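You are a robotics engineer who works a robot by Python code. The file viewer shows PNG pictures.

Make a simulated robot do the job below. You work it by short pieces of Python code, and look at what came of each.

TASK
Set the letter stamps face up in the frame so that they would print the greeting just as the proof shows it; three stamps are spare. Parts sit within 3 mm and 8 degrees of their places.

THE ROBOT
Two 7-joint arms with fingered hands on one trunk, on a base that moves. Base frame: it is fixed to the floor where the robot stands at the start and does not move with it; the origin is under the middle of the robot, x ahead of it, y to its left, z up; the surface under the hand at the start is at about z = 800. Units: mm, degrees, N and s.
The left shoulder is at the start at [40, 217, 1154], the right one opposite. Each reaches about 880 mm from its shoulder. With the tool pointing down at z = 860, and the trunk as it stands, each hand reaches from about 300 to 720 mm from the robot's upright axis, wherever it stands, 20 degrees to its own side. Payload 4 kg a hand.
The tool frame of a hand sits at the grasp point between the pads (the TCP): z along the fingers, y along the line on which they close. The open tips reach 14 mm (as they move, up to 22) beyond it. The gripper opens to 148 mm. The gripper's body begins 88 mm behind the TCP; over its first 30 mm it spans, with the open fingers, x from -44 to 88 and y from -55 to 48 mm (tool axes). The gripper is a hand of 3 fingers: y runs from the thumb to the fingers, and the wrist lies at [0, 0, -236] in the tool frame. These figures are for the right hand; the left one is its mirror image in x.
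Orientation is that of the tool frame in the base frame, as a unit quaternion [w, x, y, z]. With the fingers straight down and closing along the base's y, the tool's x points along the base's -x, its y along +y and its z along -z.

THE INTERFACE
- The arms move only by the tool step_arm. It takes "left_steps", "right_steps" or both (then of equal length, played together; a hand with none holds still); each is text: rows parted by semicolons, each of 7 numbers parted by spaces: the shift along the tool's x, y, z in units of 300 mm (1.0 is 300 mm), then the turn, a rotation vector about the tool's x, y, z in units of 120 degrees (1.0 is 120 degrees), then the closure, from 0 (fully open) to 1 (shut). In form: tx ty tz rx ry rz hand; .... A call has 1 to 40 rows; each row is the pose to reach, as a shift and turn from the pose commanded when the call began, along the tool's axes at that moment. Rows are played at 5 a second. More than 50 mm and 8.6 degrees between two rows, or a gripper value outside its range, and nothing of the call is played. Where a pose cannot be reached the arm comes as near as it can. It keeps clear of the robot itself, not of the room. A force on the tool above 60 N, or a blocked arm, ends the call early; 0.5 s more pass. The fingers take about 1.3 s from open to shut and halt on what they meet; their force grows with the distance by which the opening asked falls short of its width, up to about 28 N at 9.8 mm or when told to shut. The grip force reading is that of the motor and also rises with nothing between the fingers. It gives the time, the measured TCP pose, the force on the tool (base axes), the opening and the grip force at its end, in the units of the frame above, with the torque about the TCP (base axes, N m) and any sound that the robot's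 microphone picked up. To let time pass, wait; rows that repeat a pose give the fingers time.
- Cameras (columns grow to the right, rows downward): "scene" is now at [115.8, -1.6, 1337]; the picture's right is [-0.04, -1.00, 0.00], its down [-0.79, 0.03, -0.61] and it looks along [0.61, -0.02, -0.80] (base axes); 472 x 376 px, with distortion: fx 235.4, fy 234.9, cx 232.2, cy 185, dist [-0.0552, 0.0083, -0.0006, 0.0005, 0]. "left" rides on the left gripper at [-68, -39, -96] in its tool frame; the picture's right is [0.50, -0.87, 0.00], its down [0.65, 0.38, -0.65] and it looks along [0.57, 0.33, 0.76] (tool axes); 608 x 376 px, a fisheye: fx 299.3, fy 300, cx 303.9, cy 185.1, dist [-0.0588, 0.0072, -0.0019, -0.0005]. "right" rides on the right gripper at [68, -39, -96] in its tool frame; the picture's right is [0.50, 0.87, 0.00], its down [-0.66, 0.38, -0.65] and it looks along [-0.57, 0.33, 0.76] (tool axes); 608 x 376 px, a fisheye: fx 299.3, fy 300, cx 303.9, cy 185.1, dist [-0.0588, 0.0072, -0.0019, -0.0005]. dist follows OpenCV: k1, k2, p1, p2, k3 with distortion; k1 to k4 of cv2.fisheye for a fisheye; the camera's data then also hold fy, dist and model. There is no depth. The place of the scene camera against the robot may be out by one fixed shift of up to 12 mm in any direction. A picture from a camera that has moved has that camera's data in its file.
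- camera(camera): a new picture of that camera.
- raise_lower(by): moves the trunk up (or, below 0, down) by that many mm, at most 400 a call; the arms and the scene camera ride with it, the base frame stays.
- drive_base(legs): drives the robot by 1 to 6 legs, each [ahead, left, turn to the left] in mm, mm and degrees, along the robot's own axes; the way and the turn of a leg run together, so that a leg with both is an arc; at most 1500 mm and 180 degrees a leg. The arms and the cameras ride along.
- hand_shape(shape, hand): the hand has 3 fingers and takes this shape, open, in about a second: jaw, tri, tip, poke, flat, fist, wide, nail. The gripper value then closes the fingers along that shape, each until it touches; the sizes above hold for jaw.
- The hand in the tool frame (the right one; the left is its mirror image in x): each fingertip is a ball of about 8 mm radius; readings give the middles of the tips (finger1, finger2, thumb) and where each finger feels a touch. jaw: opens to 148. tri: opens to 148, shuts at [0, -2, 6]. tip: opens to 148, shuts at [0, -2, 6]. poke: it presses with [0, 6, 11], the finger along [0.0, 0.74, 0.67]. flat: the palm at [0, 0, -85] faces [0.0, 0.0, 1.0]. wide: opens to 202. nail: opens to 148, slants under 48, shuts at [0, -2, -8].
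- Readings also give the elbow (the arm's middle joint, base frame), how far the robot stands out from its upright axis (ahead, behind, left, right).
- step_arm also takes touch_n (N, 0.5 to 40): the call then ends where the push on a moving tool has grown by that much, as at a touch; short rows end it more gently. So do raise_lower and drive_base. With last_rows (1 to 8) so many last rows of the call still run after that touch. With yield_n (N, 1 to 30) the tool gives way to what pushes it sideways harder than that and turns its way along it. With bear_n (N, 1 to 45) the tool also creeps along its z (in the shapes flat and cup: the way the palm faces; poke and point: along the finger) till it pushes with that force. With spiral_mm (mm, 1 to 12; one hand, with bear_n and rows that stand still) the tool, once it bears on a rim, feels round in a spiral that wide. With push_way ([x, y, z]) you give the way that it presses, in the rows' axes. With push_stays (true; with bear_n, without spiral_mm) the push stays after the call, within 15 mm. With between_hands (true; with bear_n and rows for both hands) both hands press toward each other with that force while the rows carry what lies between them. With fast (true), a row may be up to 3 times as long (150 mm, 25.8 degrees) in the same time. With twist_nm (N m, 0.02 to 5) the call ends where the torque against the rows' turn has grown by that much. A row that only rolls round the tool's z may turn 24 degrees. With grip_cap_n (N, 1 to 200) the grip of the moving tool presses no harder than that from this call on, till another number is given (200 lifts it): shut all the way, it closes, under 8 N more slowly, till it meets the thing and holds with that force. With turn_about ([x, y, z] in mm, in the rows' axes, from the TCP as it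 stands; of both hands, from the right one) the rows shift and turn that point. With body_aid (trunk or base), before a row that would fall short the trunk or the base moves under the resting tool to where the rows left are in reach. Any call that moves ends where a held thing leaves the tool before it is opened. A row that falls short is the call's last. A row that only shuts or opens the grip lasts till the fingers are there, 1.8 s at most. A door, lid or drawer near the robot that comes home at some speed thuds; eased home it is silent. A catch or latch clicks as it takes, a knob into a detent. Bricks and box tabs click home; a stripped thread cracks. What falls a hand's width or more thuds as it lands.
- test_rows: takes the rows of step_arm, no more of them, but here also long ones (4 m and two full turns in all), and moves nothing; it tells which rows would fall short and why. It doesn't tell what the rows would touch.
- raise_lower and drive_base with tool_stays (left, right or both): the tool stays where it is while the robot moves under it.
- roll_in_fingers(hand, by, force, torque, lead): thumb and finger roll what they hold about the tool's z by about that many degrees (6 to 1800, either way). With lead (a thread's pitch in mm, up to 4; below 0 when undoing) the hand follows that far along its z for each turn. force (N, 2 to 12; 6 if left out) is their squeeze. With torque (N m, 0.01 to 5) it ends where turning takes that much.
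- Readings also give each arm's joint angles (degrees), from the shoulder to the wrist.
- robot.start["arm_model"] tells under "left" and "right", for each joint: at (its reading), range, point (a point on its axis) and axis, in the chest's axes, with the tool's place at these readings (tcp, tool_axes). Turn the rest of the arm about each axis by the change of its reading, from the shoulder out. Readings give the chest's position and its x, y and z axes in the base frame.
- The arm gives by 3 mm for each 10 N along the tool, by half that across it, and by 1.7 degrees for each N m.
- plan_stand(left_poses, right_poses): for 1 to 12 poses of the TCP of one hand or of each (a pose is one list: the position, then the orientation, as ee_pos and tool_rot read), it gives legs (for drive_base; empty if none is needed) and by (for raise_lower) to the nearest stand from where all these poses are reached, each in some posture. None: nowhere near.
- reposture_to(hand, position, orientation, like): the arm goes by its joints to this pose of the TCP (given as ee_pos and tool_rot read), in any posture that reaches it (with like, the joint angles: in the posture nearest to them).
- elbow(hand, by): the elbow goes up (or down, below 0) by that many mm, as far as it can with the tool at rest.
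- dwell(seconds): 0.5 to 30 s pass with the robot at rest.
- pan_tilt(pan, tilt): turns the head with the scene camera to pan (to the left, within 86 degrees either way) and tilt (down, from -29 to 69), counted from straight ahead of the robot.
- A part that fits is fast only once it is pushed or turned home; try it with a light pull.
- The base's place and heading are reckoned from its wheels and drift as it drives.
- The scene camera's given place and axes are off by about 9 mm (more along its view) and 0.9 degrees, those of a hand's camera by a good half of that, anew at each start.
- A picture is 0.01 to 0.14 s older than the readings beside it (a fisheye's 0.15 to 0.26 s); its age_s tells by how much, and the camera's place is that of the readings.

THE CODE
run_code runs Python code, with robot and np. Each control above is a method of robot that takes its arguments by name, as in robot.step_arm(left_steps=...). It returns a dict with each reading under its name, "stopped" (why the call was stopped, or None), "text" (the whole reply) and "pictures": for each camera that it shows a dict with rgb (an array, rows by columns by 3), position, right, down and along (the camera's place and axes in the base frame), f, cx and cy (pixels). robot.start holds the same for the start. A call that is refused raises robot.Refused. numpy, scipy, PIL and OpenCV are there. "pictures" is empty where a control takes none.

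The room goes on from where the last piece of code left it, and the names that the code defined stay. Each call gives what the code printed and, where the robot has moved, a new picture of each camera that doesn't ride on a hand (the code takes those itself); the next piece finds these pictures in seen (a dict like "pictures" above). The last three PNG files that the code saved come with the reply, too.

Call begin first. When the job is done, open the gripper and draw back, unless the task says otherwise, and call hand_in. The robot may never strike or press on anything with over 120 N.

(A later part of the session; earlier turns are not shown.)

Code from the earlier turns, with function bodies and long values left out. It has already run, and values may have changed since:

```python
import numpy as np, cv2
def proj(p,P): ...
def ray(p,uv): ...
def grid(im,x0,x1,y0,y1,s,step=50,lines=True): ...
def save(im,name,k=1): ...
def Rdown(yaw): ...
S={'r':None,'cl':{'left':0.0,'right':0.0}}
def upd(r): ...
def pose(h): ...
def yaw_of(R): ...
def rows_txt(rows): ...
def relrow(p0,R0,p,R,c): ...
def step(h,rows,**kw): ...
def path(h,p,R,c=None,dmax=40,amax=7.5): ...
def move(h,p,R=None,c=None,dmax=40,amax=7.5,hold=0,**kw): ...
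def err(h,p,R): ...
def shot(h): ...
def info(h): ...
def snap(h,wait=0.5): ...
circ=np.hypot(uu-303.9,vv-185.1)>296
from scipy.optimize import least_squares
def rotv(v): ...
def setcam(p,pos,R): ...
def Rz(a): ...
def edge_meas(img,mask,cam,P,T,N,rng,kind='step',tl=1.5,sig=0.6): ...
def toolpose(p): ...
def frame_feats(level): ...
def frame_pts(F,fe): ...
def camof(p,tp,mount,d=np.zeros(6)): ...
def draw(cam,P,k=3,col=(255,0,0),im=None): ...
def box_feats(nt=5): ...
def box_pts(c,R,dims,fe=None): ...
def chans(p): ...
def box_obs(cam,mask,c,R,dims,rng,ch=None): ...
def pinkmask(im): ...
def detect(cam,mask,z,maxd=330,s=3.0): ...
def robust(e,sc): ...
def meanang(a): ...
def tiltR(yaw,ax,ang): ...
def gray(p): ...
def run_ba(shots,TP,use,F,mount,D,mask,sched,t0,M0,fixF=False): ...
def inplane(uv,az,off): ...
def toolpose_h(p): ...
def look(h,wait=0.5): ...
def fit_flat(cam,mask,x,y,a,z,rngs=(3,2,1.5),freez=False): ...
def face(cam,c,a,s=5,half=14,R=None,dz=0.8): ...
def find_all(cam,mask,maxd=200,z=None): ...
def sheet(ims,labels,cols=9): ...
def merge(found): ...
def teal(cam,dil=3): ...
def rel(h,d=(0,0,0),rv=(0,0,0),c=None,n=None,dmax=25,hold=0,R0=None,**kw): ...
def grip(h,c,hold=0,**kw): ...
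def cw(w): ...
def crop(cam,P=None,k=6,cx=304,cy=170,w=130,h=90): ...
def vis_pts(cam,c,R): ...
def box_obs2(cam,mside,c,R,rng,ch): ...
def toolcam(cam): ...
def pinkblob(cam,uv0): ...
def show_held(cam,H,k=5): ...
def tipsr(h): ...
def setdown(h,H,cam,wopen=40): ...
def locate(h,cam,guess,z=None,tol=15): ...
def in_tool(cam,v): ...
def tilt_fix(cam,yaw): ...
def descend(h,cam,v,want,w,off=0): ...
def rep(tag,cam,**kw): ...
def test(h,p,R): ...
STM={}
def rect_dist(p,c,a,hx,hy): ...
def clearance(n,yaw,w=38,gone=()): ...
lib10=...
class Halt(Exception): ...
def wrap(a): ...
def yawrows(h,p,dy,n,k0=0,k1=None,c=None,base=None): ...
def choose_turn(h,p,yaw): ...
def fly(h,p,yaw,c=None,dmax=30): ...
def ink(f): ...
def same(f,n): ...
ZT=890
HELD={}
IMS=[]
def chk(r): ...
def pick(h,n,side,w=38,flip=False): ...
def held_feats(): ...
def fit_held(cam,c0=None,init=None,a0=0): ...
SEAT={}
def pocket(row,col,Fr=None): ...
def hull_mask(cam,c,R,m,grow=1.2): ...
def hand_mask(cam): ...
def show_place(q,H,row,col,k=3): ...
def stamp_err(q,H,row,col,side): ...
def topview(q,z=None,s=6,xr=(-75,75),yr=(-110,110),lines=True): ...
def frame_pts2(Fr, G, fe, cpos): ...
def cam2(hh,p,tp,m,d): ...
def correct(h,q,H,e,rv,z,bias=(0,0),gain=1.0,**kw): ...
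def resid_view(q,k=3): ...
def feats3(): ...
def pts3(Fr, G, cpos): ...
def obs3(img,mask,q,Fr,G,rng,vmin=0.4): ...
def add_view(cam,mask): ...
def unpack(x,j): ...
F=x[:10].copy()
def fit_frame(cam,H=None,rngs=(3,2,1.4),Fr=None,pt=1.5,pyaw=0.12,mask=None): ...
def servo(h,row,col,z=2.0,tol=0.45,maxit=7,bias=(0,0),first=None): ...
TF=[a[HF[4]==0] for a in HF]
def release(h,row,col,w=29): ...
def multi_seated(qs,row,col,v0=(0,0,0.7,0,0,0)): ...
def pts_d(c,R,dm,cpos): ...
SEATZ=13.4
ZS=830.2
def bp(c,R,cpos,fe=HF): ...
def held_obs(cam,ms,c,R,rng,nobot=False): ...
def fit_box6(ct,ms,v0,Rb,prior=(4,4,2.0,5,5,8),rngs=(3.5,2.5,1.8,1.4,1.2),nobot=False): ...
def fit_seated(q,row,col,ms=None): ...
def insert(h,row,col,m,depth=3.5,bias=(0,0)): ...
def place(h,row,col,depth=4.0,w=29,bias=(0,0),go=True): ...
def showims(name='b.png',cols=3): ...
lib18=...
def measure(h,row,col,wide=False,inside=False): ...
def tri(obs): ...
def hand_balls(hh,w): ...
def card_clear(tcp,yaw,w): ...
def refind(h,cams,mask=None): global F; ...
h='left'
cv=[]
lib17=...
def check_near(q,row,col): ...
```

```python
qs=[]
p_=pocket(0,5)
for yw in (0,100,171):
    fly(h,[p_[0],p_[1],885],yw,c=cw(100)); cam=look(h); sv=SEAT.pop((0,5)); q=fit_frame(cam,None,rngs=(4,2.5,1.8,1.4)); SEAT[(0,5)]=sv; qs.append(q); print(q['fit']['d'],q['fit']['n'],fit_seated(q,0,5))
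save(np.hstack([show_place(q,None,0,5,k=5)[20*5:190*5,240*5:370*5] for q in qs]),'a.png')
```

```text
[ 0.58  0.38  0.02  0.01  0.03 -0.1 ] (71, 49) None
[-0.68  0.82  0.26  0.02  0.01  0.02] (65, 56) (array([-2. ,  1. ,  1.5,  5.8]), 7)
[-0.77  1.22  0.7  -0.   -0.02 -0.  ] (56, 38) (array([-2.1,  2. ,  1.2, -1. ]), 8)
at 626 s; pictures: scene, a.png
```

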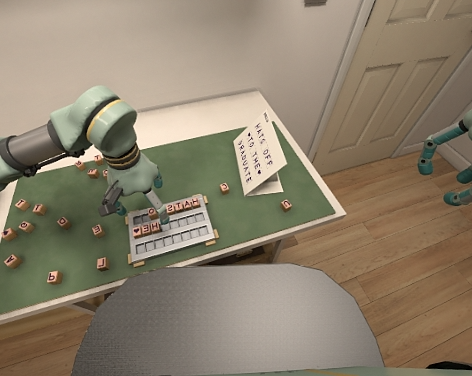

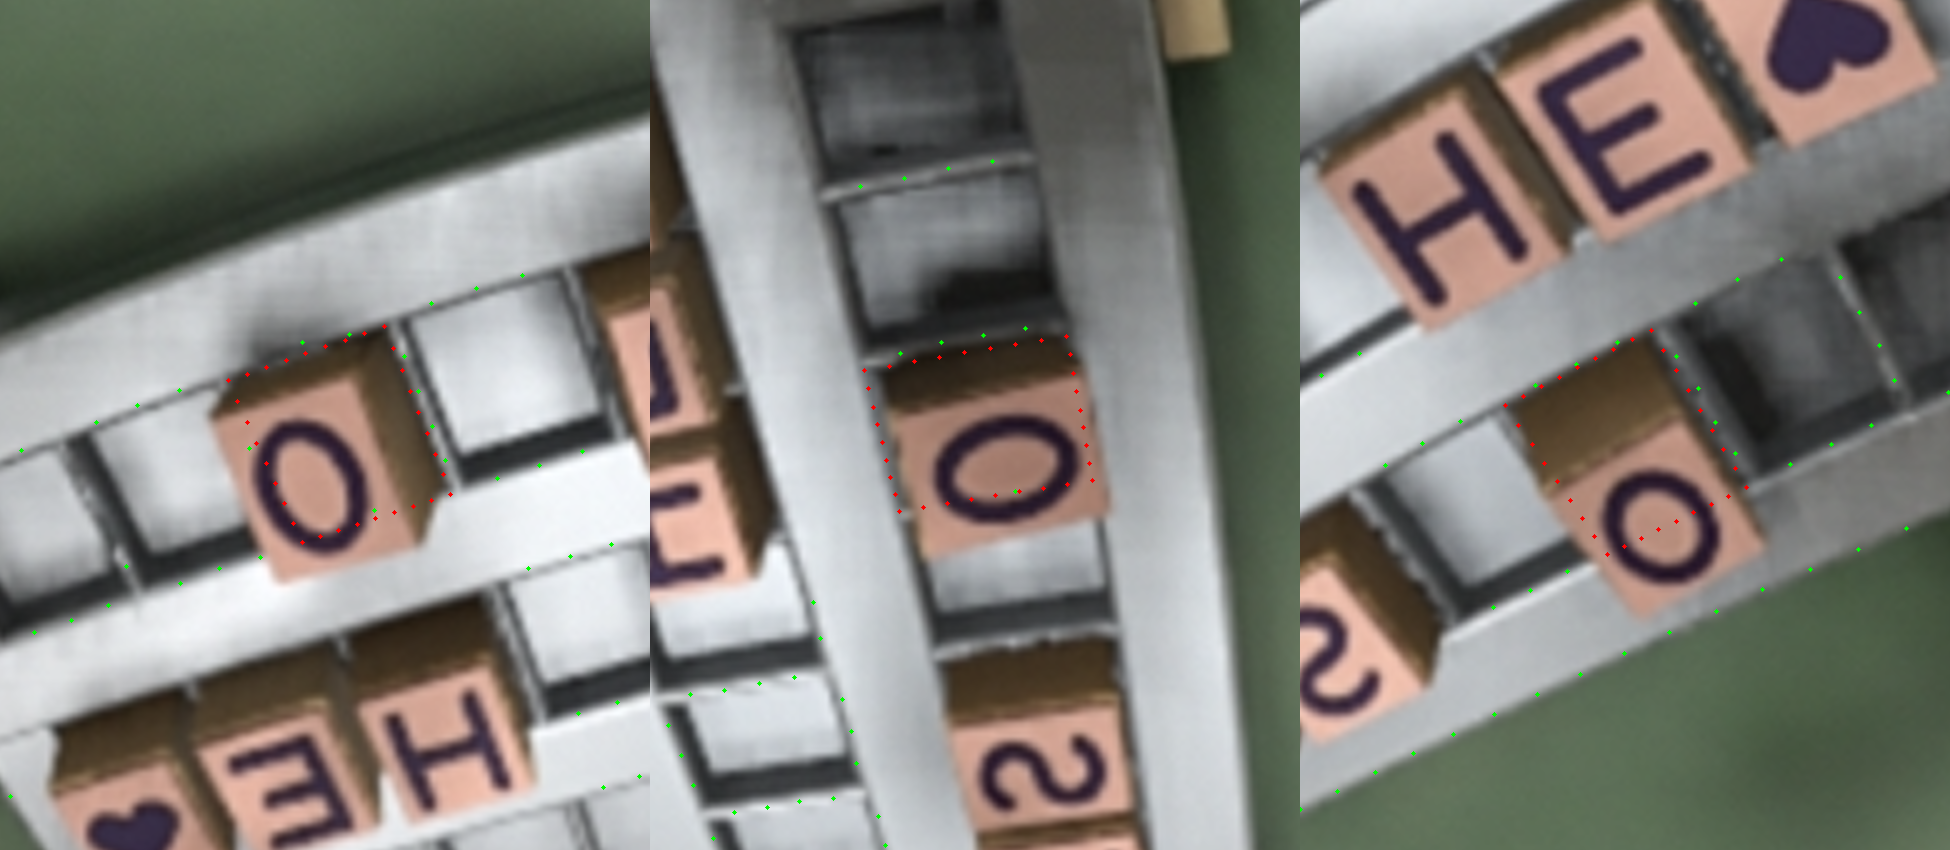

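```python
def multi_seated(qs,row,col,v0=(0,0,0,0,0,0),rngs=(3,2,1.4),pr=(3,3,3,10,10,10),minv=0.6):
    Rf=Rz(F[3]); c0=pocket(row,col)+[0,0,SEATZ]; v=np.array(v0,float); vi=v.copy()
    def RR(w): return Rf@rotv(w[3:])
    def pts(w,q): return bp(c0+Rf@w[:3],RR(w),q['position'],TF)
    for rng in rngs:
        ob=[]
        for q in qs:
            f=q['rgb'].astype(np.float32); B=f[...,2]; X=f[...,0]-f[...,1]; ms=q.get('hm',circ)
            P=pts(v,q); R=RR(v); T=TF[1]@R.T; N=TF[2]@R.T; vv_=q['position']-P; near=(vv_*N).sum(1)>0
            if vv_[0,2]/np.linalg.norm(vv_[0])<minv: continue
            uB,nB,gB,oB=edge_meas(B,ms,q,P,T,N,rng,tl=1.2); uX,nX,gX,oX=edge_meas(X,ms,q,P,T,N,rng,tl=1.2,sig=0.7)
            oB&=near&(gB>5); oX&=~near&(gX>4); ok=oB|oX
            if ok.sum()>6: ob.append((q,ok,np.where(oB[:,None],uB,uX)[ok],np.where(oB[:,None],nB,nX)[ok]))
        if not ob: return None
        e=lambda w:np.concatenate([((proj(q,pts(w,q)[ok])-uv)*n).sum(1) for q,ok,uv,n in ob])
        v=least_squares(lambda w:np.r_[robust(e(w),0.2*max(rng,1.75)),(w-vi)/np.array(pr)],v).x
    return v,len(ob),float(np.median(np.abs(e(v)))),int((np.abs(e(v))<0.5).sum())
def tri_px(obs):
    A=np.zeros((3,3)); b=np.zeros(3)
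    for c,uv in obs:
        d=ray(c,np.array(uv))[0]; M=np.eye(3)-np.outer(d,d); A+=M; b+=M@c['position']
    return np.linalg.solve(A,b)
Xc=tri_px([(qs[0],(240+312/5,20+485/5)),(qs[1],(240+(1005-650)/5,20+468/5)),(qs[2],(240+(1660-1300)/5,20+525/5))])
c=Rz(F[3]).T@(Xc-pocket(0,5)-[0,0,SEATZ]); print(c)
res_=multi_seated(qs,0,5,v0=np.r_[c-[0,0,0.7],-8,10,0],rngs=(5,3,2,1.4)); print(res_)
vO=res_[0]; RO=Rz(F[3])@rotv(vO[3:]); cO=pocket(0,5)+[0,0,SEATZ]+Rz(F[3])@vO[:3]
print('bottom corners',[Rz(F[3]).T@(cO+RO@[sx*10.9,sy*8.9,-21.3]-pocket(0,5)) for sx in (-1,1) for sy in (-1,1)])
save(np.hstack([draw(q,vis_pts(q,cO,RO),k=5)[20*5:190*5,240*5:370*5] for q in qs]),'a.png')
```

```text
[3.28 2.24 3.5 ]
(array([ 3.14,  2.19,  2.21, -6.36,  9.49,  0.58]), 3, 0.1451369695970232, 74)
bottom corners [array([-10.93,  -9.03,  -2.5 ]), array([-11.27,   8.66,  -4.45]), array([10.57, -9.01, -6.1 ]), array([10.23,  8.68, -8.04])]
at 626 s; pictures: a.png
```

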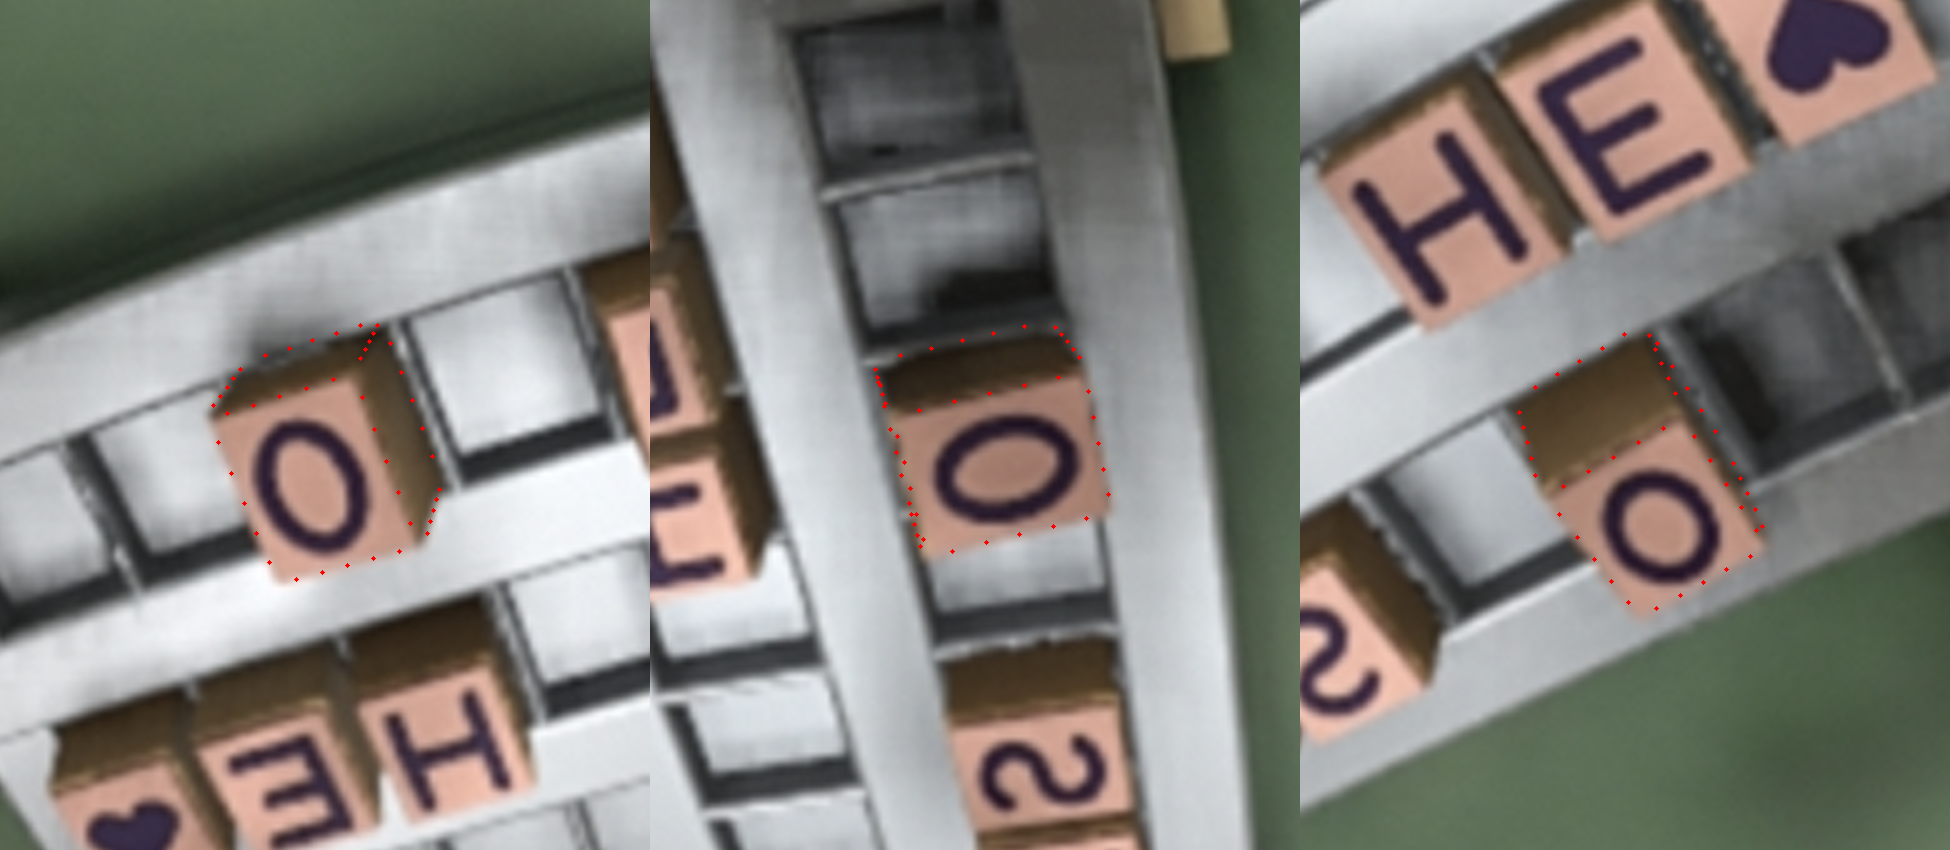

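```python
pt=pocket(0,5)+Rz(F[3])@[-2.0,-2.0,0]
# finger azimuth such that one tip lies over the high (near right) corner
yw=F[3]+135+180-360   # thumb towards near right
print(Rz(F[3]).T@Rdown(yw)@[0,-1,0])
fly(h,[pt[0],pt[1],880],yw,c=cw(6)); move(h,[pt[0],pt[1],866],yw,dmax=5)
cam=look(h); q=fit_frame(cam,None,rngs=(4,2.5,1.8,1.4)); print(q['fit']['d'],q['fit']['n'],q['tp'],tipsr(h))
rel(h,[pt[0]-q['tp'][0],pt[1]-q['tp'][1],0])
r=rel(h,[0,0,F[2]+SEATZ+14.3-q['tp'][2]],dmax=0.7,touch_n=4); print(r['left_ee_pos'],r['left_contact_force'],r.get('left_touch'))
cam=look(h); q=fit_frame(cam,None,rngs=(4,2.5,1.8,1.4)); print(q['tp']-pocket(0,5),S['r']['left_mean force'])
im1=show_place(q,None,0,5,k=5)[60*5:230*5,230*5:380*5]
rel(h,[0,0,25],dmax=6); rel(h,[0,0,0],c=cw(100)); cam=look(h); q=fit_frame(cam,None,rngs=(4,2.5,1.8,1.4)); print(fit_seated(q,0,5),multi_seated([q],0,5))
save(np.hstack([im1,show_place(q,None,0,5,k=5)[20*5:190*5,230*5:380*5]]),'a.png')
```

```text
[-0.71 -0.71  0.  ]
[ 0.24  0.56  0.43 -0.01  0.02  0.06] (65, 33) [453.41 -16.26 866.56] [10.52 11.05 11.5 ]
STOPPED: stopped in row 21 (left hand): the force on the tool changed by as much as was asked; the commanded pose now lies on the row's line, as far along as the tool got
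[452.9, -16.3, 855.1] [-0.2, 0.9, 1.6] [[-7.9, 3.5, 15.1], [8.6, 5.2, 14.8], None]
[-2.47 -2.   29.93] [0.01, 0.33, 1.95]
(array([ 0. ,  0.6, -0.6,  0.2]), 28) (array([-0.04,  0.86, -1.01,  0.13,  1.43,  0.65]), 1, 0.05887635727930698, 28)
at 644 s; pictures: scene, a.png
```

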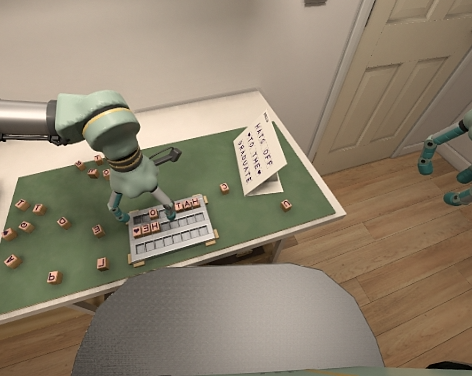

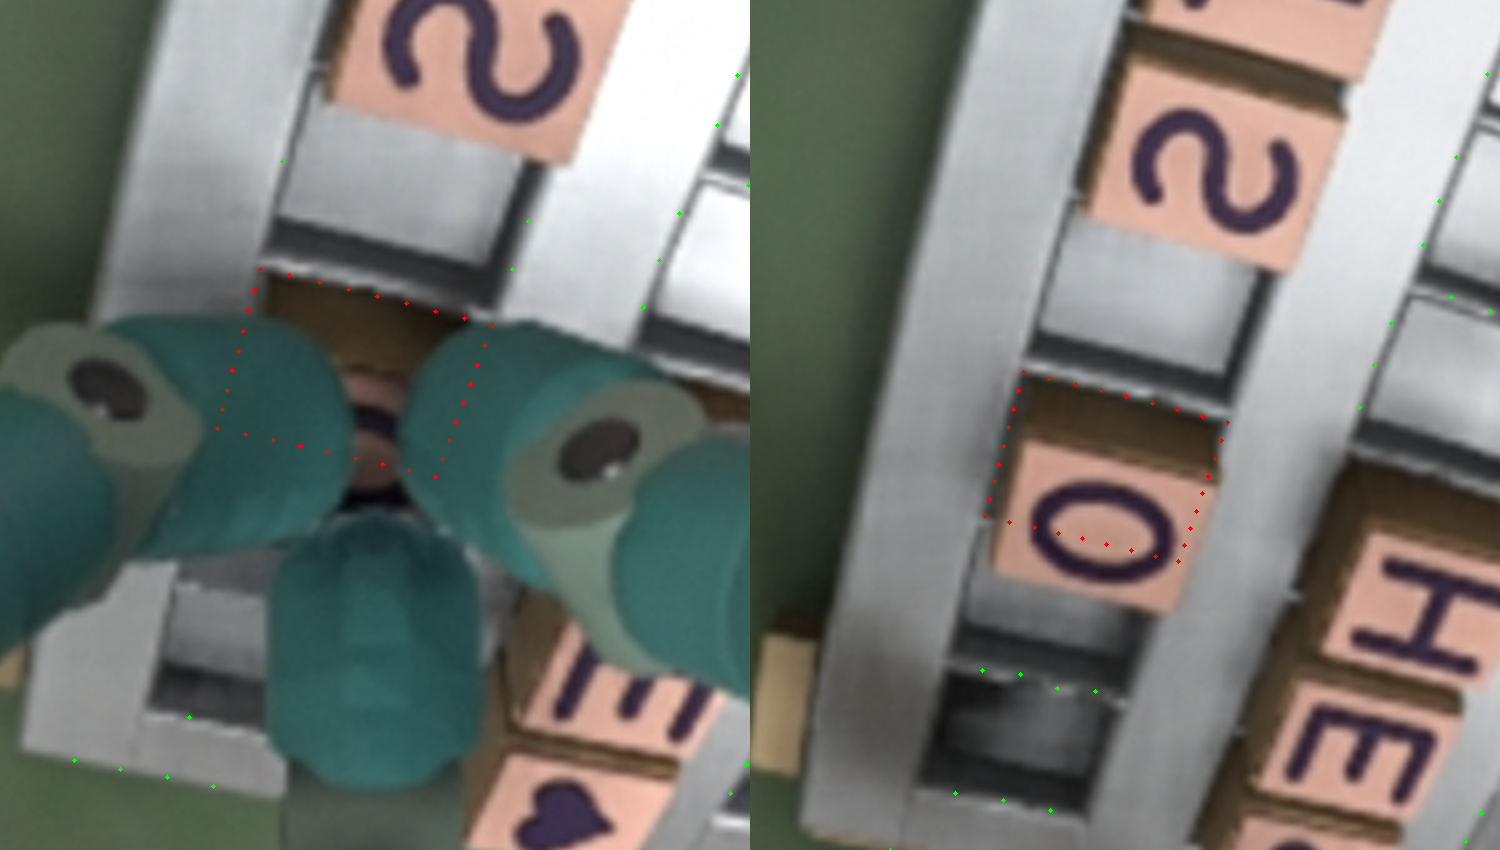

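```python
lib20=r'''
def margins(q,row,col,w,shift=0.0):
    out={}; Rf=Rz(F[3]); r=8+w/2+1.1
    for az in (30,150):
        c=Rf.T@(q['tp']+q['tR']@[r*np.cos(np.radians(az)),r*0.5,6]-pocket(row,col)); c[0]+=shift
        s=1 if c[0]>0 else -1; hh=c[2]-14.6
        if (row-s,col) in SEAT:
            ext=8.9-0.56*hh if hh>0 else 8.9-0.56*hh
            out[s]=(round(F[6]-10.95-abs(c[0])-ext,1),round(hh,1))
    return out
def place2(h,row,col,depth=1.0,w=26.5,go=True,need=0.9):
    G=HELD[h]; H=G['H']; yaw=F[3]+(180 if G['side']=='L' else 0); print('place',G['n'],row,col)
    sides=[s for s in (1,-1) if (row-s,col) in SEAT]; away=-sum(sides); bias=(0.2*away,0)
    if not sides: depth=max(depth,2.2); w=max(w,28)
    tcp=pocket(row,col)-Rdown(yaw)@H['bot']+[0,0,24]
    if go: fly(h,[tcp[0],tcp[1],ZT-10],yaw); chk(move(h,tcp,yaw,dmax=15))
    m=measure(h,row,col,wide=True)
    chk(correct(h,*m,17.5,bias,dmax=5)); m=measure(h,row,col)
    for k in range(3):
        if np.abs(m[2][:2]-bias).max()<1.2 and np.abs(m[3]).max()<3: break
        chk(correct(h,*m,17.5,bias,dmax=5)); m=measure(h,row,col)
    for tr in range(5):
        m=servo(h,row,col,z=1.8,tol=0.45,bias=bias,first=m)
        if np.abs(m[2][:2]-bias).max()>0.8: raise Halt('cannot centre')
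        m,st,dv=insert(h,row,col,m,depth,bias); e=m[2]
        for k in range(2):
            mg=margins(m[0],row,col,w,0.6*away)
            if e[2]>-0.3 and not st: m,st,dv=insert(h,row,col,m,depth,bias); e=m[2]
            elif any(v[0]<need for v in mg.values()) and e[2]<-1.2:
                rel(h,[0,0,-0.8-e[2]]); m=measure(h,row,col,inside=True); e=m[2]
            else: break
        mg=margins(m[0],row,col,w,0.6*away); print('   margins',mg)
        if e[2]<-0.2 and np.abs(e[:2]).max()<0.95 and np.abs(m[3]).max()<3.5 and all(v[0]>=need for v in mg.values()): break
        print('   not right; lifting'); rel(h,[0,0,2.2-e[2]],dmax=2); m=measure(h,row,col)
    else: raise Halt('did not go in')
    return letgo(h,row,col,w,away,m[0])
def letgo(h,row,col,w,away,q):
    G=HELD[h]; z0=G['H']['v'][2]
    r=rel(h,Rz(F[3])@[0.6*away,0,0],c=cw(w),R0=q['tR'],n=1,hold=2); print('  opened',tipsr(h),r[h+'_contact_force'],r.get(h+'_touch'))
    t=r.get(h+'_touch')
    if t and r[h+'_grip_force']>0.8: save(look(h)['rgb'],'a.png',3); raise Halt('still held')
    HELD.pop(h); SEAT[(row,col)]=G['n']; STM[G['n']]['placed']=(row,col)
    r=rel(h,[0,0,12],dmax=3); rel(h,[0,0,14],c=cw(76),dmax=14)
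    cam=look(h); q=fit_frame(cam,None,rngs=(4,2.5,1.8,1.4)); s=fit_seated(q,row,col); print('  seated',s); check_near(q,row,col)
    IMS.append(cv2.resize(q['rgb'][30:230,180:430],None,fx=2.4,fy=2.4,interpolation=cv2.INTER_CUBIC))
    if s is None or np.abs(s[0][:2]).max()>1.4 or not(-1.7<s[0][2]<0.6) or abs(s[0][3])>4 or s[1]<16: save(show_place(q,None,row,col),'a.png'); raise Halt('seat doubtful')
    rel(h,[0,0,ZT-pose(h)[0][2]],c=cw(56)); return q
'''
open('lib20.py','w').write(lib20); exec(lib20)
lib10b=lib10[lib10.index('def pick('):].replace("for it in range(3):","for it in range(5):").replace("if np.abs(q-WANT).max()<0.7 and abs(da)<2: break\n        rel(h,cam['tR']@(q-WANT),[0,0,da])","if np.abs(q-WANT)[:2].max()<0.7 and abs(q[2]-WANT[2])<0.45 and abs(da)<2 or it==4: break\n        rel(h,cam['tR']@(q-WANT)*0.85,[0,0,da])")
exec(lib10b)
WANT=np.array([0,9.8,3.1])
try:
    rel(h,[0,0,10],c=cw(56))
    pick(h,'T4','R'); q=place2(h,1,4,depth=1.0)
finally: showims(cols=2)
```

```text
pick T4 clearance (np.float64(8.2), 'G10')
  at [611.74 258.14 334.97 829.34] match 0.96 (turned 0.38)
  in tool [-0.07 10.01  2.95] 0.2
  shut [19.36 19.42  6.5 ] 3.2
  held [ 0.28  9.44  2.46  1.65 -0.52 -1.15] 40 0.10 [19.36 19.42  7.2 ] 2.7
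place T4 1 4
   err [-0.1  0.9 23.7] turn [ 2.  -0.2 -0.9] | held [ 0.2  9.6  2.5  2.1 -0.2 -0.9] 13 38 | frame [ 0.3  0.7 -0.   0. ] (49, 55) 121
   err [ 0.2 -0.8 17.2] turn [ 1.2 -0.1 -0.2] | held [ 0.2  9.6  2.5  3.1 -0.3 -0.8] 14 39 | frame [-0.4  0.1  0.3 -0. ] (50, 53) 122
   err [0.4 0.1 1.7] turn [-0.   0.4 -0.6] | held [ 0.1  9.4  2.5  1.8 -0.6 -1.2] 13 34 | frame [-0.1  0.8 -0.3  0. ] (43, 51) 106
   err [ 0.4 -0.3 -1.9] turn [ 0.2  0.3 -0.5] | held [ 0.3  9.4  2.5  2.1 -0.5 -1.1] 0 23 | frame [-0.9  0.4  0.4  0.1] (41, 48) 103
   force [-0.39, 0.11, 0.32] moved in hand [0.2 0.  0.1 0.3 0.2 0.1]
   margins {}
  opened [22.84 22.28 23.1 ] [1.0, 0.5, 0.7] None
  seated (array([-0.1,  0.4, -0.9, -1. ]), 28)
  neighbours [('S11', ([0.2, 0.6, -0.9, -0.0], 28)), ('H18', ([-0.2, 0.7, -0.1, 0.4], 28)), ('O1', ([-0.1, 0.7, -0.7, -0.1], 12))]
at 674 s; pictures: scene, b.png
```

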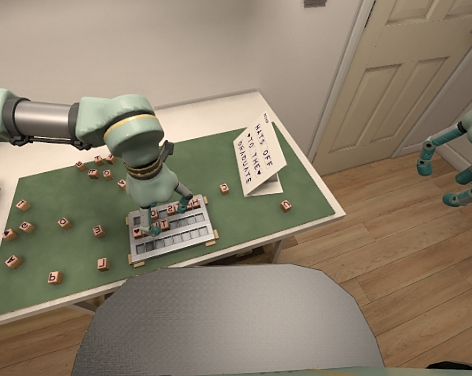

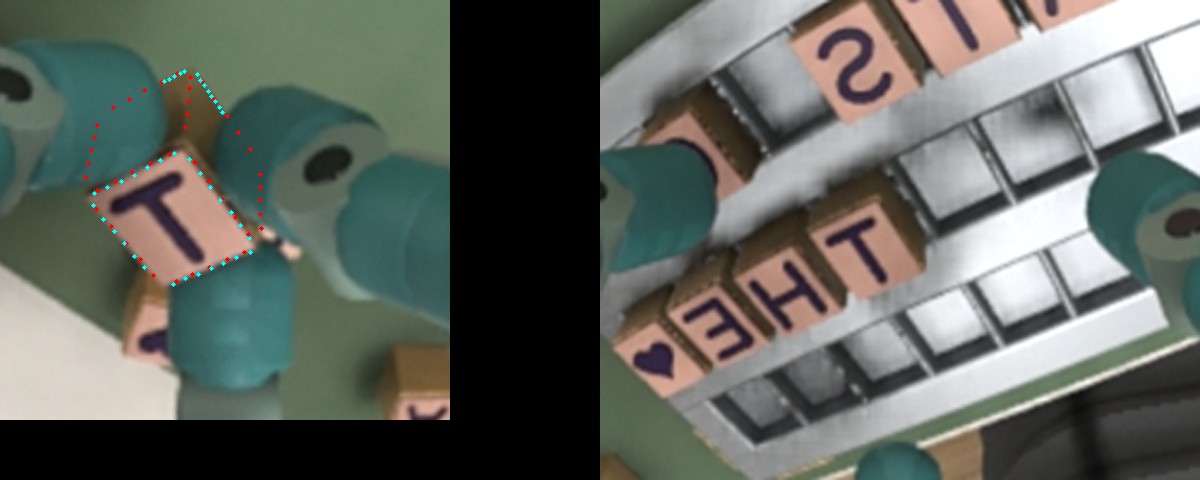

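```python
try:
    pick(h,'O9','R',flip=True); q=place2(h,1,2,depth=1.0)
finally: showims(cols=2)
```

```text
pick O9 clearance (np.float64(10.2), 'F19')
  at [652.08  70.97 358.07 830.49] match 0.92 (turned 0.98)
  in tool [-0.35  9.43  3.55] -0.2
  shut [20.89 17.8   6.94] 3.5
  held [-0.32  9.83  3.1   3.24 -0.4  -0.91] 41 0.10 [20.8  17.8   6.94] 2.8
place O9 1 2
   err [-1.   1.3 23.7] turn [ 2.2  0.1 -1. ] | held [-0.2  9.7  3.4  2.1 -0.7 -0.9] 15 35 | frame [ 0.3  0.3 -0.6  0.1] (29, 32) 78
   err [ 0.7 -0.1 19. ] turn [ 0.2  0.5 -0.6] | held [ 0.   9.9  3.4  1.9 -1.1 -1.5] 14 36 | frame [-0.2 -0.1 -0.1  0. ] (32, 13) 63
   err [0.6 0.5 1.2] turn [ 0.7  0.3 -0.8] | held [-0.1 10.   3.4  2.4 -1.  -1.7] 13 35 | frame [0.4 0.4 0.6 0.1] (30, 13) 55
   err [-0.8 -0.1  2. ] turn [ 1.4  0.5 -0.5] | held [-0.1 10.   3.4  3.  -1.3 -1.5] 14 34 | frame [0.5 0.2 0.7 0.1] (33, 15) 56
   err [-0.9 -0.3  2.1] turn [ 1.4 -0.1 -0.9] | held [-0.1 10.   3.4  3.1 -0.7 -1.8] 13 34 | frame [0.5 0.  0.8 0. ] (34, 15) 58
   err [ 0.7 -0.3  1.9] turn [ 1.1  1.9 -0.2] | held [ 0.1  9.9  3.4  2.5 -2.7 -1.2] 13 34 | frame [ 0.  -0.2  1.   0. ] (30, 15) 55
   err [-0.2  0.7  1.7] turn [-0.2 -1.5 -0.3] | held [-0.2  9.9  3.3  2.4 -1.1 -1.7] 13 34 | frame [ 1.5 -0.2 -0.2  0. ] (35, 13) 56
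   err [-0.9  0.   1.3] turn [-0.6 -1.9 -0.2] | held [-0.1  9.9  3.4  2.2 -0.6 -1.6] 13 34 | frame [-0.1 -0.1  0.5  0.1] (30, 12) 54
   err [0.9 0.  2.2] turn [0.2 1.4 1. ] | held [-0.2 10.   3.4  2.4 -2.  -0.6] 13 35 | frame [ 1.1 -0.1  0.5 -0. ] (32, 13) 55
Traceback (most recent call last):
  File "code63", line 3, in <module>
    pick(h,'O9','R',flip=True); q=place2(h,1,2,depth=1.0)
                                  ~~~~~~^^^^^^^^^^^^^^^^^
Halt: cannot centre
at 699 s; pictures: scene, b.png
```

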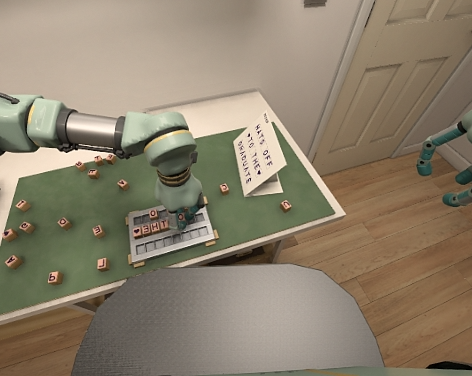

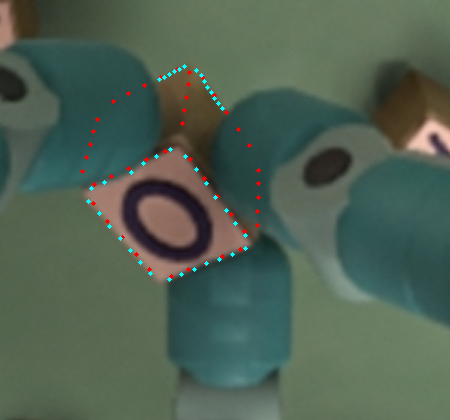

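```python
lib21=r'''
def servo(h,row,col,z=2.0,tol=0.55,maxit=8,bias=(0,0),first=None):
    q,H,e,rv=first or measure(h,row,col); k=0
    for it in range(maxit):
        big=np.abs(rv[:2]).max()>2.2 or abs(rv[2])>1.8
        if np.abs(e[:2]-bias).max()<tol and abs(e[2]-z)<1.1 and not big: break
        far=abs(e[2]-z)>3
        chk(correct(h,q,H,e,rv*(0.6 if (big or far) else 0.0),z if far else e[2]+(z-e[2])*0.6,bias,gain=(0.7,0.55,0.45,0.4)[min(it,3)],dmax=4))
        q,H,e,rv=measure(h,row,col)
    return q,H,e,rv
def place2(h,row,col,depth=1.0,w=26.5,go=True,need=0.9,low=False):
    G=HELD[h]; H=G['H']; yaw=F[3]+(180 if G['side']=='L' else 0); print('place',G['n'],row,col)
    sides=[s for s in (1,-1) if (row-s,col) in SEAT]; away=-sum(sides); bias=(0.2*away,0)
    if not sides: depth=max(depth,2.2); w=max(w,28)
    tcp=pocket(row,col)-Rdown(yaw)@H['bot']+[0,0,24]
    if low: m=measure(h,row,col)
    else:
        if go: fly(h,[tcp[0],tcp[1],ZT-10],yaw); chk(move(h,tcp,yaw,dmax=15))
        m=measure(h,row,col,wide=True)
        chk(correct(h,*m,17.5,bias,dmax=5)); m=measure(h,row,col)
        for k in range(3):
            if np.abs(m[2][:2]-bias).max()<1.3 and np.abs(m[3]).max()<3: break
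            chk(correct(h,*m,17.5,bias,gain=0.7,dmax=5)); m=measure(h,row,col)
    for tr in range(5):
        m=servo(h,row,col,z=1.8,bias=bias,first=m)
        if np.abs(m[2][:2]-bias).max()>1.0: raise Halt('cannot centre')
        m,st,dv=insert(h,row,col,m,depth,bias); e=m[2]; ok=False
        for k in range(5):
            mg=margins(m[0],row,col,w,0.6*away); print('   margins',mg)
            ok=e[2]<-0.3 and np.abs(e[:2]).max()<0.8 and np.abs(m[3]).max()<3.5 and all(v[0]>=need for v in mg.values())
            if ok or np.abs(e[:2]).max()>1.4 or np.abs(m[3]).max()>3.5 or k==4: break
            rel(h,Rz(F[3])@(np.r_[bias,-depth]-e)*[0.5,0.5,0.7],R0=m[0]['tR']); m=measure(h,row,col,inside=True); e=m[2]
        if ok: break
        print('   not right; lifting'); rel(h,[0,0,2.2-e[2]],dmax=2); m=measure(h,row,col)
    else: raise Halt('did not go in')
    return letgo(h,row,col,w,away,m[0])
'''
open('lib21.py','w').write(lib21); exec(lib21)
try:
    q=place2(h,1,2,depth=1.0,low=True)
finally: showims(cols=2)
```

```text
place O9 1 2
   err [0.7 0.1 2.1] turn [-0.2  0.6  1.1] | held [-0.4 10.   3.4  2.2 -1.1 -0.4] 13 37 | frame [ 1.  -0.2  0.5  0. ] (33, 13) 56
   err [0.8 0.1 2.1] turn [-0.1  0.8  1. ] | held [-0.4 10.   3.3  2.3 -1.4 -0.5] 13 37 | frame [ 1.  -0.   0.4  0. ] (31, 14) 55
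   err [-0.8 -1.   1.9] turn [ 1.5 -0.4  0. ] | held [-0.4  9.9  3.4  3.9 -0.4 -1.4] 14 35 | frame [-0.2  0.6  0.6  0. ] (30, 11) 54
   err [-0.5  0.1  1.7] turn [ 1.5 -0.2 -0.4] | held [-0.2  9.9  3.4  3.9 -0.6 -1.9] 14 36 | frame [ 0.1 -0.4  0.4  0. ] (32, 15) 57
   err [-0.6 -0.2 -0.9] turn [ 1.6 -0.5 -0.2] | held [-0.2  9.9  3.4  4.1 -0.5 -1.7] 0 23 | frame [-0.3  0.2  0.7  0.1] (29, 18) 57
   force [-0.07, 0.12, 0.06] moved in hand [-0.  -0.   0.   0.2  0.2  0.2]
   margins {1: (np.float64(2.6), np.float64(3.0))}
  opened [25.8  21.47 20.9 ] [-1.2, 0.2, 0.4] [[-30.4, 14.1, 7.6], None, None]
  seated (array([-0.6,  0.1, -1.2, -0.1]), 27)
  neighbours [('A2', ([-0.2, 0.2, -0.7, 0.3], 28)), ('T14', None), ('S11', ([0.2, 0.9, -0.6, 0.5], 15))]
at 710 s; pictures: scene, b.png
```

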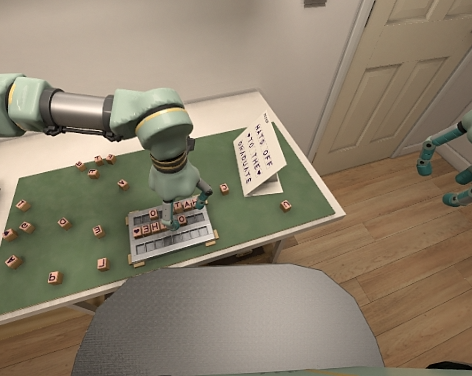

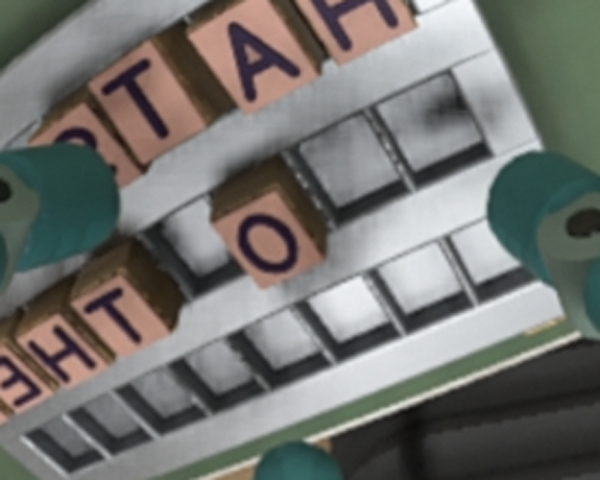

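```python
lib22=r'''
def views_of(h,row,col,yaws,z=885):
    qs=[]; p_=pocket(row,col)
    for yw in yaws:
        fly(h,[p_[0],p_[1],z],yw,c=cw(110)); cam=look(h); q=fit_frame(cam,None,rngs=(4,2.5,1.8,1.4)); q['hm']=teal(q,5); qs.append(q)
    return qs
def search_seated(qs,row,col):
    best=None
    for tx in (-9,0,9):
        for ty in (-9,0,9):
            v0=[0.33*ty,-0.33*tx,0.17*abs(ty)+0.14*abs(tx),tx,ty,0]; r=multi_seated(qs,row,col,v0=v0,rngs=(4,2.5,1.4))
            if r and (best is None or r[3]>best[3]): best=r
    return best
def press(h,row,col,off,yw,f=4):
    pt=pocket(row,col)+Rz(F[3])@[off[0],off[1],0]
    fly(h,[pt[0],pt[1],880],yw,c=cw(3)); move(h,[pt[0],pt[1],866],yw,dmax=5)
    cam=look(h); q=fit_frame(cam,None,rngs=(4,2.5,1.8,1.4)); print(q['fit']['d'],q['fit']['n'],tipsr(h))
    rel(h,[pt[0]-q['tp'][0],pt[1]-q['tp'][1],0])
    r=rel(h,[0,0,F[2]+28.6-q['tp'][2]],dmax=0.7,touch_n=f); print(r[h+'_contact_force'],r.get(h+'_touch'))
    cam=look(h); q=fit_frame(cam,None,rngs=(4,2.5,1.8,1.4)); print('pressed at',Rz(F[3]).T@(q['tp']-pocket(row,col)),S['r'][h+'_mean force'])
    rel(h,[0,0,28],dmax=6); rel(h,[0,0,0],c=cw(100)); cam=look(h); q=fit_frame(cam,None,rngs=(4,2.5,1.8,1.4)); print('  seated',fit_seated(q,row,col)); check_near(q,row,col)
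    return q
'''
open('lib22.py','w').write(lib22); exec(lib22)
qs=views_of(h,0,2,(-9,80,171)); res_=search_seated(qs,0,2); print(res_)
for rc in SEAT: print(SEAT[rc],multi_seated(qs,*rc))
vO=res_[0]; RO=Rz(F[3])@rotv(vO[3:]); cO=pocket(0,2)+[0,0,SEATZ]+Rz(F[3])@vO[:3]
save(np.hstack([draw(q,vis_pts(q,cO,RO),k=5)[20*5:190*5,240*5:370*5] for q in qs]),'a.png')
```

```text
(array([ 3.36,  1.75,  2.07, -5.88,  8.4 ,  0.6 ]), 3, 0.0944862876741338, 83)
H5 (array([-0.06, -0.09,  0.16,  0.11, -1.4 ,  0.59]), 3, 0.19060909824219216, 62)
A2 (array([-0.12, -0.15, -0.16,  0.1 , -0.26,  0.44]), 3, 0.18401460890464444, 78)
T14 (array([-1.35,  1.77,  2.84, -5.75,  8.77,  0.41]), 3, 0.14052260750609347, 42)
S11 (array([ 0.28,  0.49, -0.24, -0.26, -0.37,  0.08]), 3, 0.20334272807356518, 84)
E0 (array([ 0.26,  0.21,  0.19, -1.31,  0.85,  0.91]), 3, 0.20367165830613534, 60)
V23 (array([ 0.37,  0.1 ,  0.86,  0.14, -0.99,  0.37]), 2, 0.08908175154073122, 47)
H18 (array([-0.4 ,  0.36, -0.06, -2.7 ,  0.33,  0.66]), 3, 0.21056791709310652, 54)
O1 (array([-0.14,  0.18, -0.11,  0.83, -0.25,  0.48]), 3, 0.1949129309420483, 67)
T4 (array([ 0.07,  0.06, -0.19, -0.07, -0.77, -0.85]), 3, 0.13777914333877544, 70)
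O9 (array([-0.23, -0.43, -0.22,  0.75, -0.26,  0.03]), 3, 0.16405138062098681, 80)
at 718 s; pictures: scene, a.png
```

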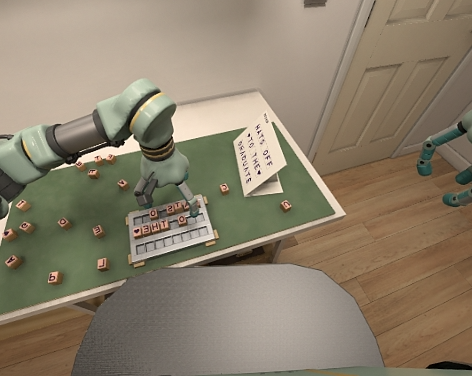

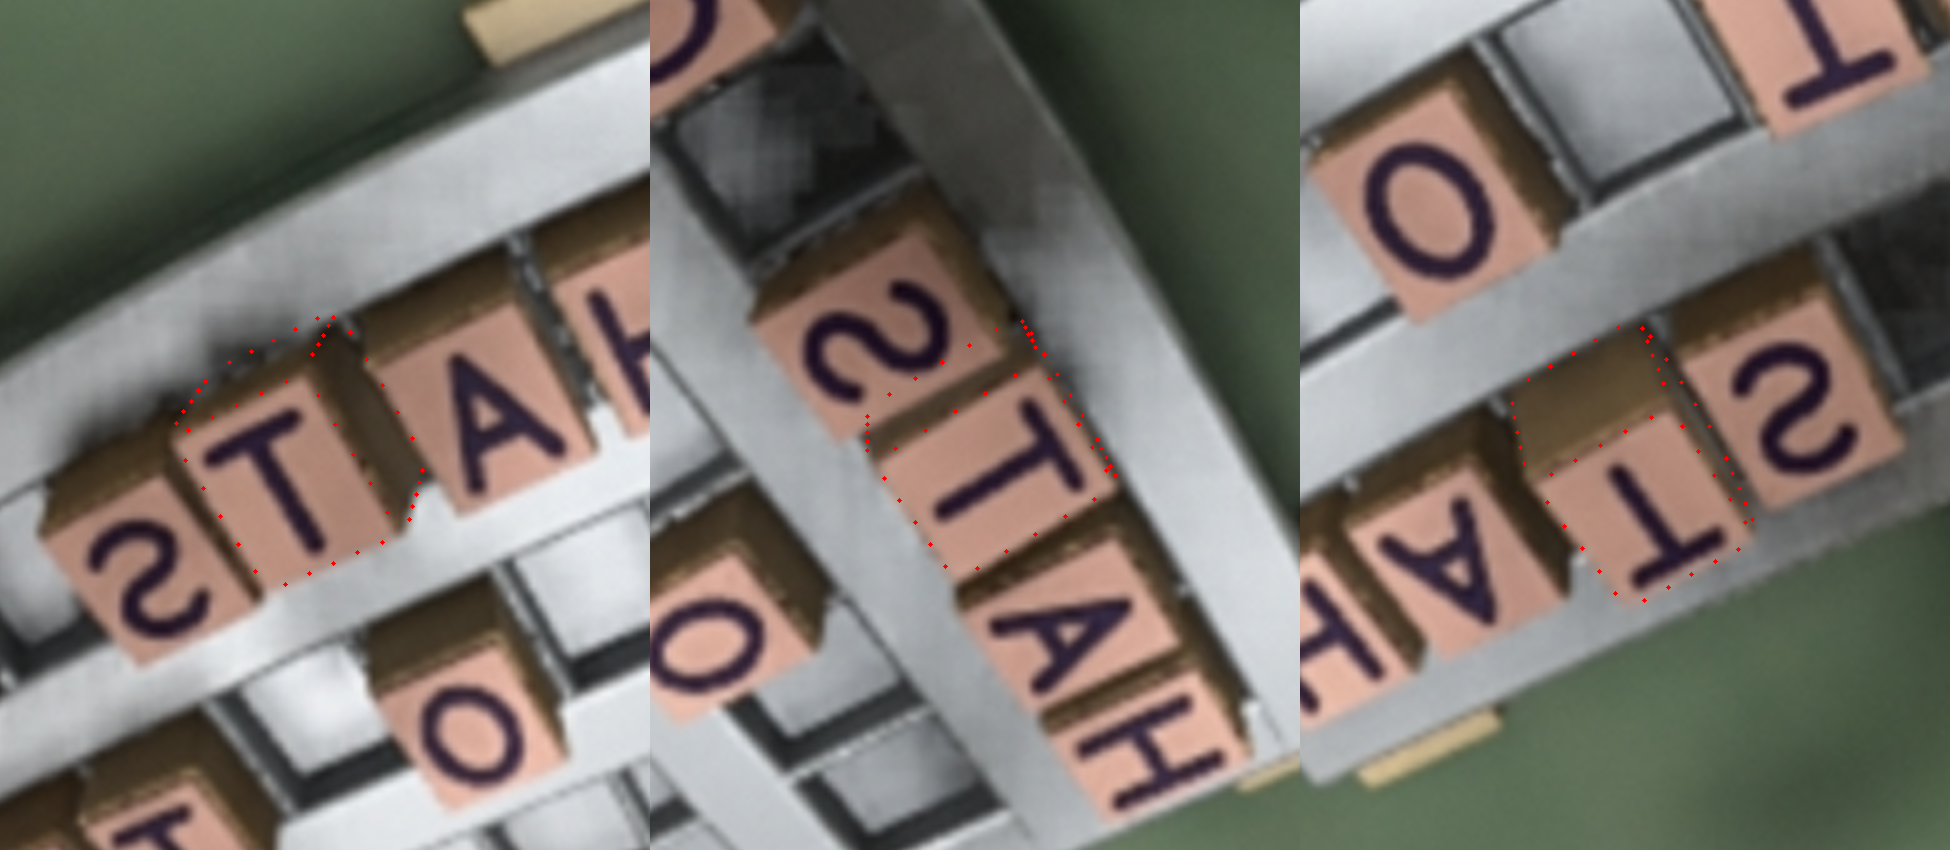

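```python
q=press(h,0,2,(-1.5,-1.5),F[3]-45)
IMS.append(cv2.resize(q['rgb'][10:210,180:430],None,fx=2.4,fy=2.4,interpolation=cv2.INTER_CUBIC))
rel(h,[0,0,10],c=cw(56))
cam,H=pick(h,'T22','R')
fly(h,[560,130,ZT],0); cam=look(h); H=fit_held(cam,init=H['v']); bot=cam['tp']+cam['tR']@H['bot']; rel(h,[0,0,809+1.0-bot[2]],dmax=8)
cam=look(h); H=fit_held(cam,init=H['v']); print('bottom',cam['tp']+cam['tR']@H['bot'])
for w in (4,8,12,16,19.5,23,26.5):
    t0_=S['r']['t']; r=grip(h,cw(w)); p=look(h,0); t1=tipsr(h); Hh=fit_held(p,init=H['v'])
    print(w,'dt %.1f'%(r['t']-t0_),'w',r['left_gripper_width'],'f',r['left_grip_force'],t1,[t is not None for t in (r.get('left_touch') or [])],Hh['v'])
showims(cols=2)
```

```text
[-1.17  1.02  0.49 -0.01  0.03 -0.05] (36, 42) [7.25 7.92 9.91]
[-0.6, 0.0, 1.6] [None, None, [0.8, -7.0, 9.9]]
pressed at [-0.85 -1.44 29.03] [0.05, -0.19, 1.1]
STOPPED: stopped in row 3 (left hand): the held thing left the tool; the commanded pose is now the measured one
  seated (array([ 0.1,  0.6,  0. , -0.1]), 27)
  neighbours [('A2', ([-0.1, 0.4, -0.6, 0.3], 28)), ('S11', ([0.6, 0.1, 0.8, -0.1], 28)), ('O9', ([-0.4, 0.4, -1.1, -0.1], 27))]
pick T22 clearance (np.float64(27.5), 'G10')
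  at [649.44 300.69 310.77 830.3 ] match 0.95 (turned 0.50)
  in tool [ 0.35 10.21  3.34] 0.2
  shut [20.52 17.62  6.01] 2.9
  held [-0.52 10.07  3.87  2.61 -0.99 -0.63] 43 0.14 [19.5  17.62  6.41] 2.8
bottom [559.91 137.31 811.54]
4 dt 1.1 w 10.2 f 3.2 [19.78 17.94  5.4 ] [True, True, True] [-0.54  9.66  3.78  2.89  0.61 -1.23]
8 dt 0.3 w 10.2 f 3.1 [19.78 17.94  5.4 ] [True, True, True] [-0.54  9.59  3.62  2.55 -0.43 -0.64]
12 dt 0.7 w 11.3 f 0.0 [20.76 19.6   7.3 ] [True, False, False] [-0.95  9.75  3.77  2.99  0.69 -1.34]
16 dt 0.8 w 17.9 f 0.0 [19.99 19.08 16.6 ] [True, True, False] [-0.8   8.83  6.78  0.13 -0.32 -1.6 ]
19.5 dt 0.8 w 20.4 f 0.1 [19.14 19.19 18.11] [True, True, False] [ 0.32  8.37  7.15 -0.08 -0.11  1.63]
23 dt 0.7 w 25.4 f 0.1 [20.22 20.34 20.2 ] [True, True, False] [ 0.19  9.99  5.75  0.16 -2.56  1.42]
26.5 dt 1.0 w 26.3 f 0.0 [20.69 21.57 21.51] [True, True, False] [ 0.03 10.6   5.97 -0.62 -0.66 -0.73]
at 761 s; pictures: scene, b.png
```

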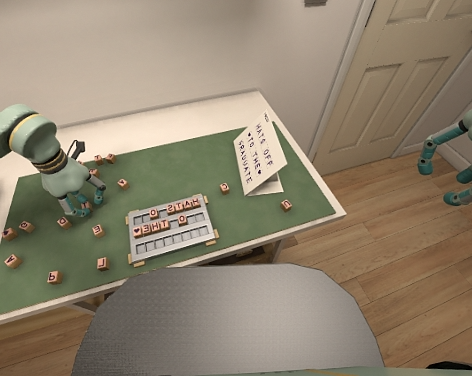

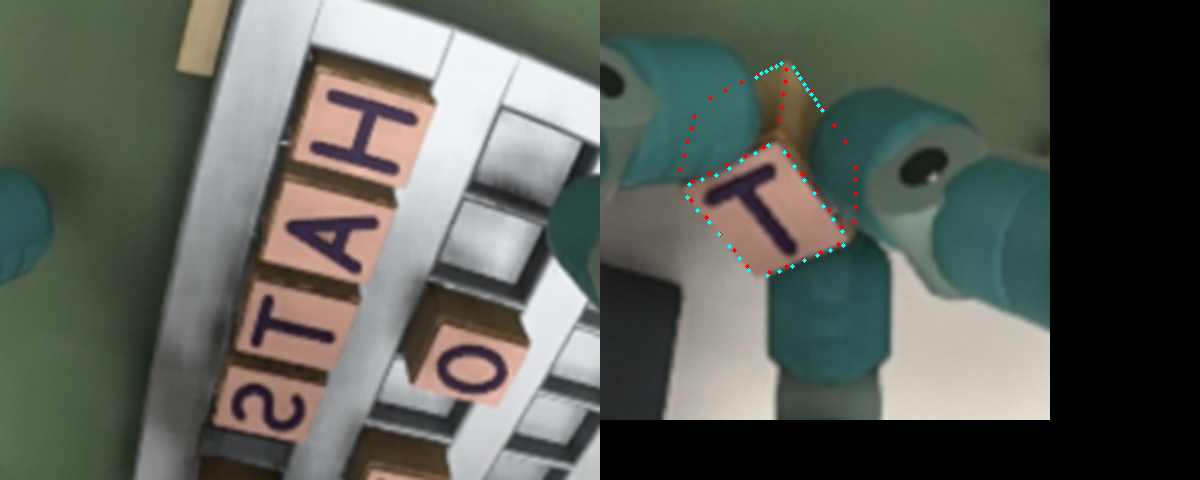

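```python
grip(h,cw(36)); rel(h,[0,0,25],dmax=6); HELD.pop(h); s=STM['T22']; s.pop('placed'); s.update(x=560,y=137,a=0)
for dw in (3.2,4.5,3.8):
    rel(h,[0,0,30],c=cw(56)); cam,H=pick(h,'T22','R')
    bot=cam['tp']+cam['tR']@H['bot']; rel(h,[0,0,809+4.0-bot[2]],dmax=10)
    cam=look(h); H=fit_held(cam,init=H['v']); w0=S['r']['left_gripper_width']; print('  bottom',cam['tp']+cam['tR']@H['bot'],'w0',w0,tipsr(h))
    r=grip(h,cw(w0+dw)); p=look(h,0); Hh=fit_held(p,init=H['v'],c0=H['c']+[0,0,4])
    print('  dw',dw,'w',r['left_gripper_width'],'f',r['left_grip_force'],tipsr(h),[t is not None for t in (r.get('left_touch') or [])],Hh['v'])
    r=rel(h,[0,0,9],dmax=3); print('  lifted',r['left_gripper_width'],r['left_grip_force'],tipsr(h),r.get('left_touch'))
    p=look(h); v=locate(h,p,[s['x'],s['y'],s['a']]); print('  stamp',v)
    if v is None or abs(v[3]-ZS)>2: print('still up?'); save(p['rgb'],'a.png',3); break
    rel(h,[0,0,10]); HELD.pop(h); s.pop('placed'); s.update(x=v[0],y=v[1],a=v[2])
IMS.clear()
```

```text
pick T22 clearance (np.float64(34.7), 'D6')
  at [560.   142.88  -2.04 829.49] match 0.95 (turned 0.53)
  in tool [-0.57  9.5   3.3 ] 0.5
  shut [19.95 17.91  7.  ] 2.9
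  held [-0.15  9.2   3.29  3.16 -0.08 -0.37] 43 0.10 [19.95 17.91  7.  ] 2.5
  bottom [559.72 140.6  813.4 ] w0 11.3 [19.95 17.91  7.  ]
  dw 3.2 w 13.0 f 0.1 [21.7  19.64  8.1 ] [] [-0.49  9.01  2.97  2.41  0.04 -1.41]
  lifted 13.6 0.1 [21.7  19.64  8.1 ] None
  stamp None
still up?
at 782 s; pictures: scene, a.png
```

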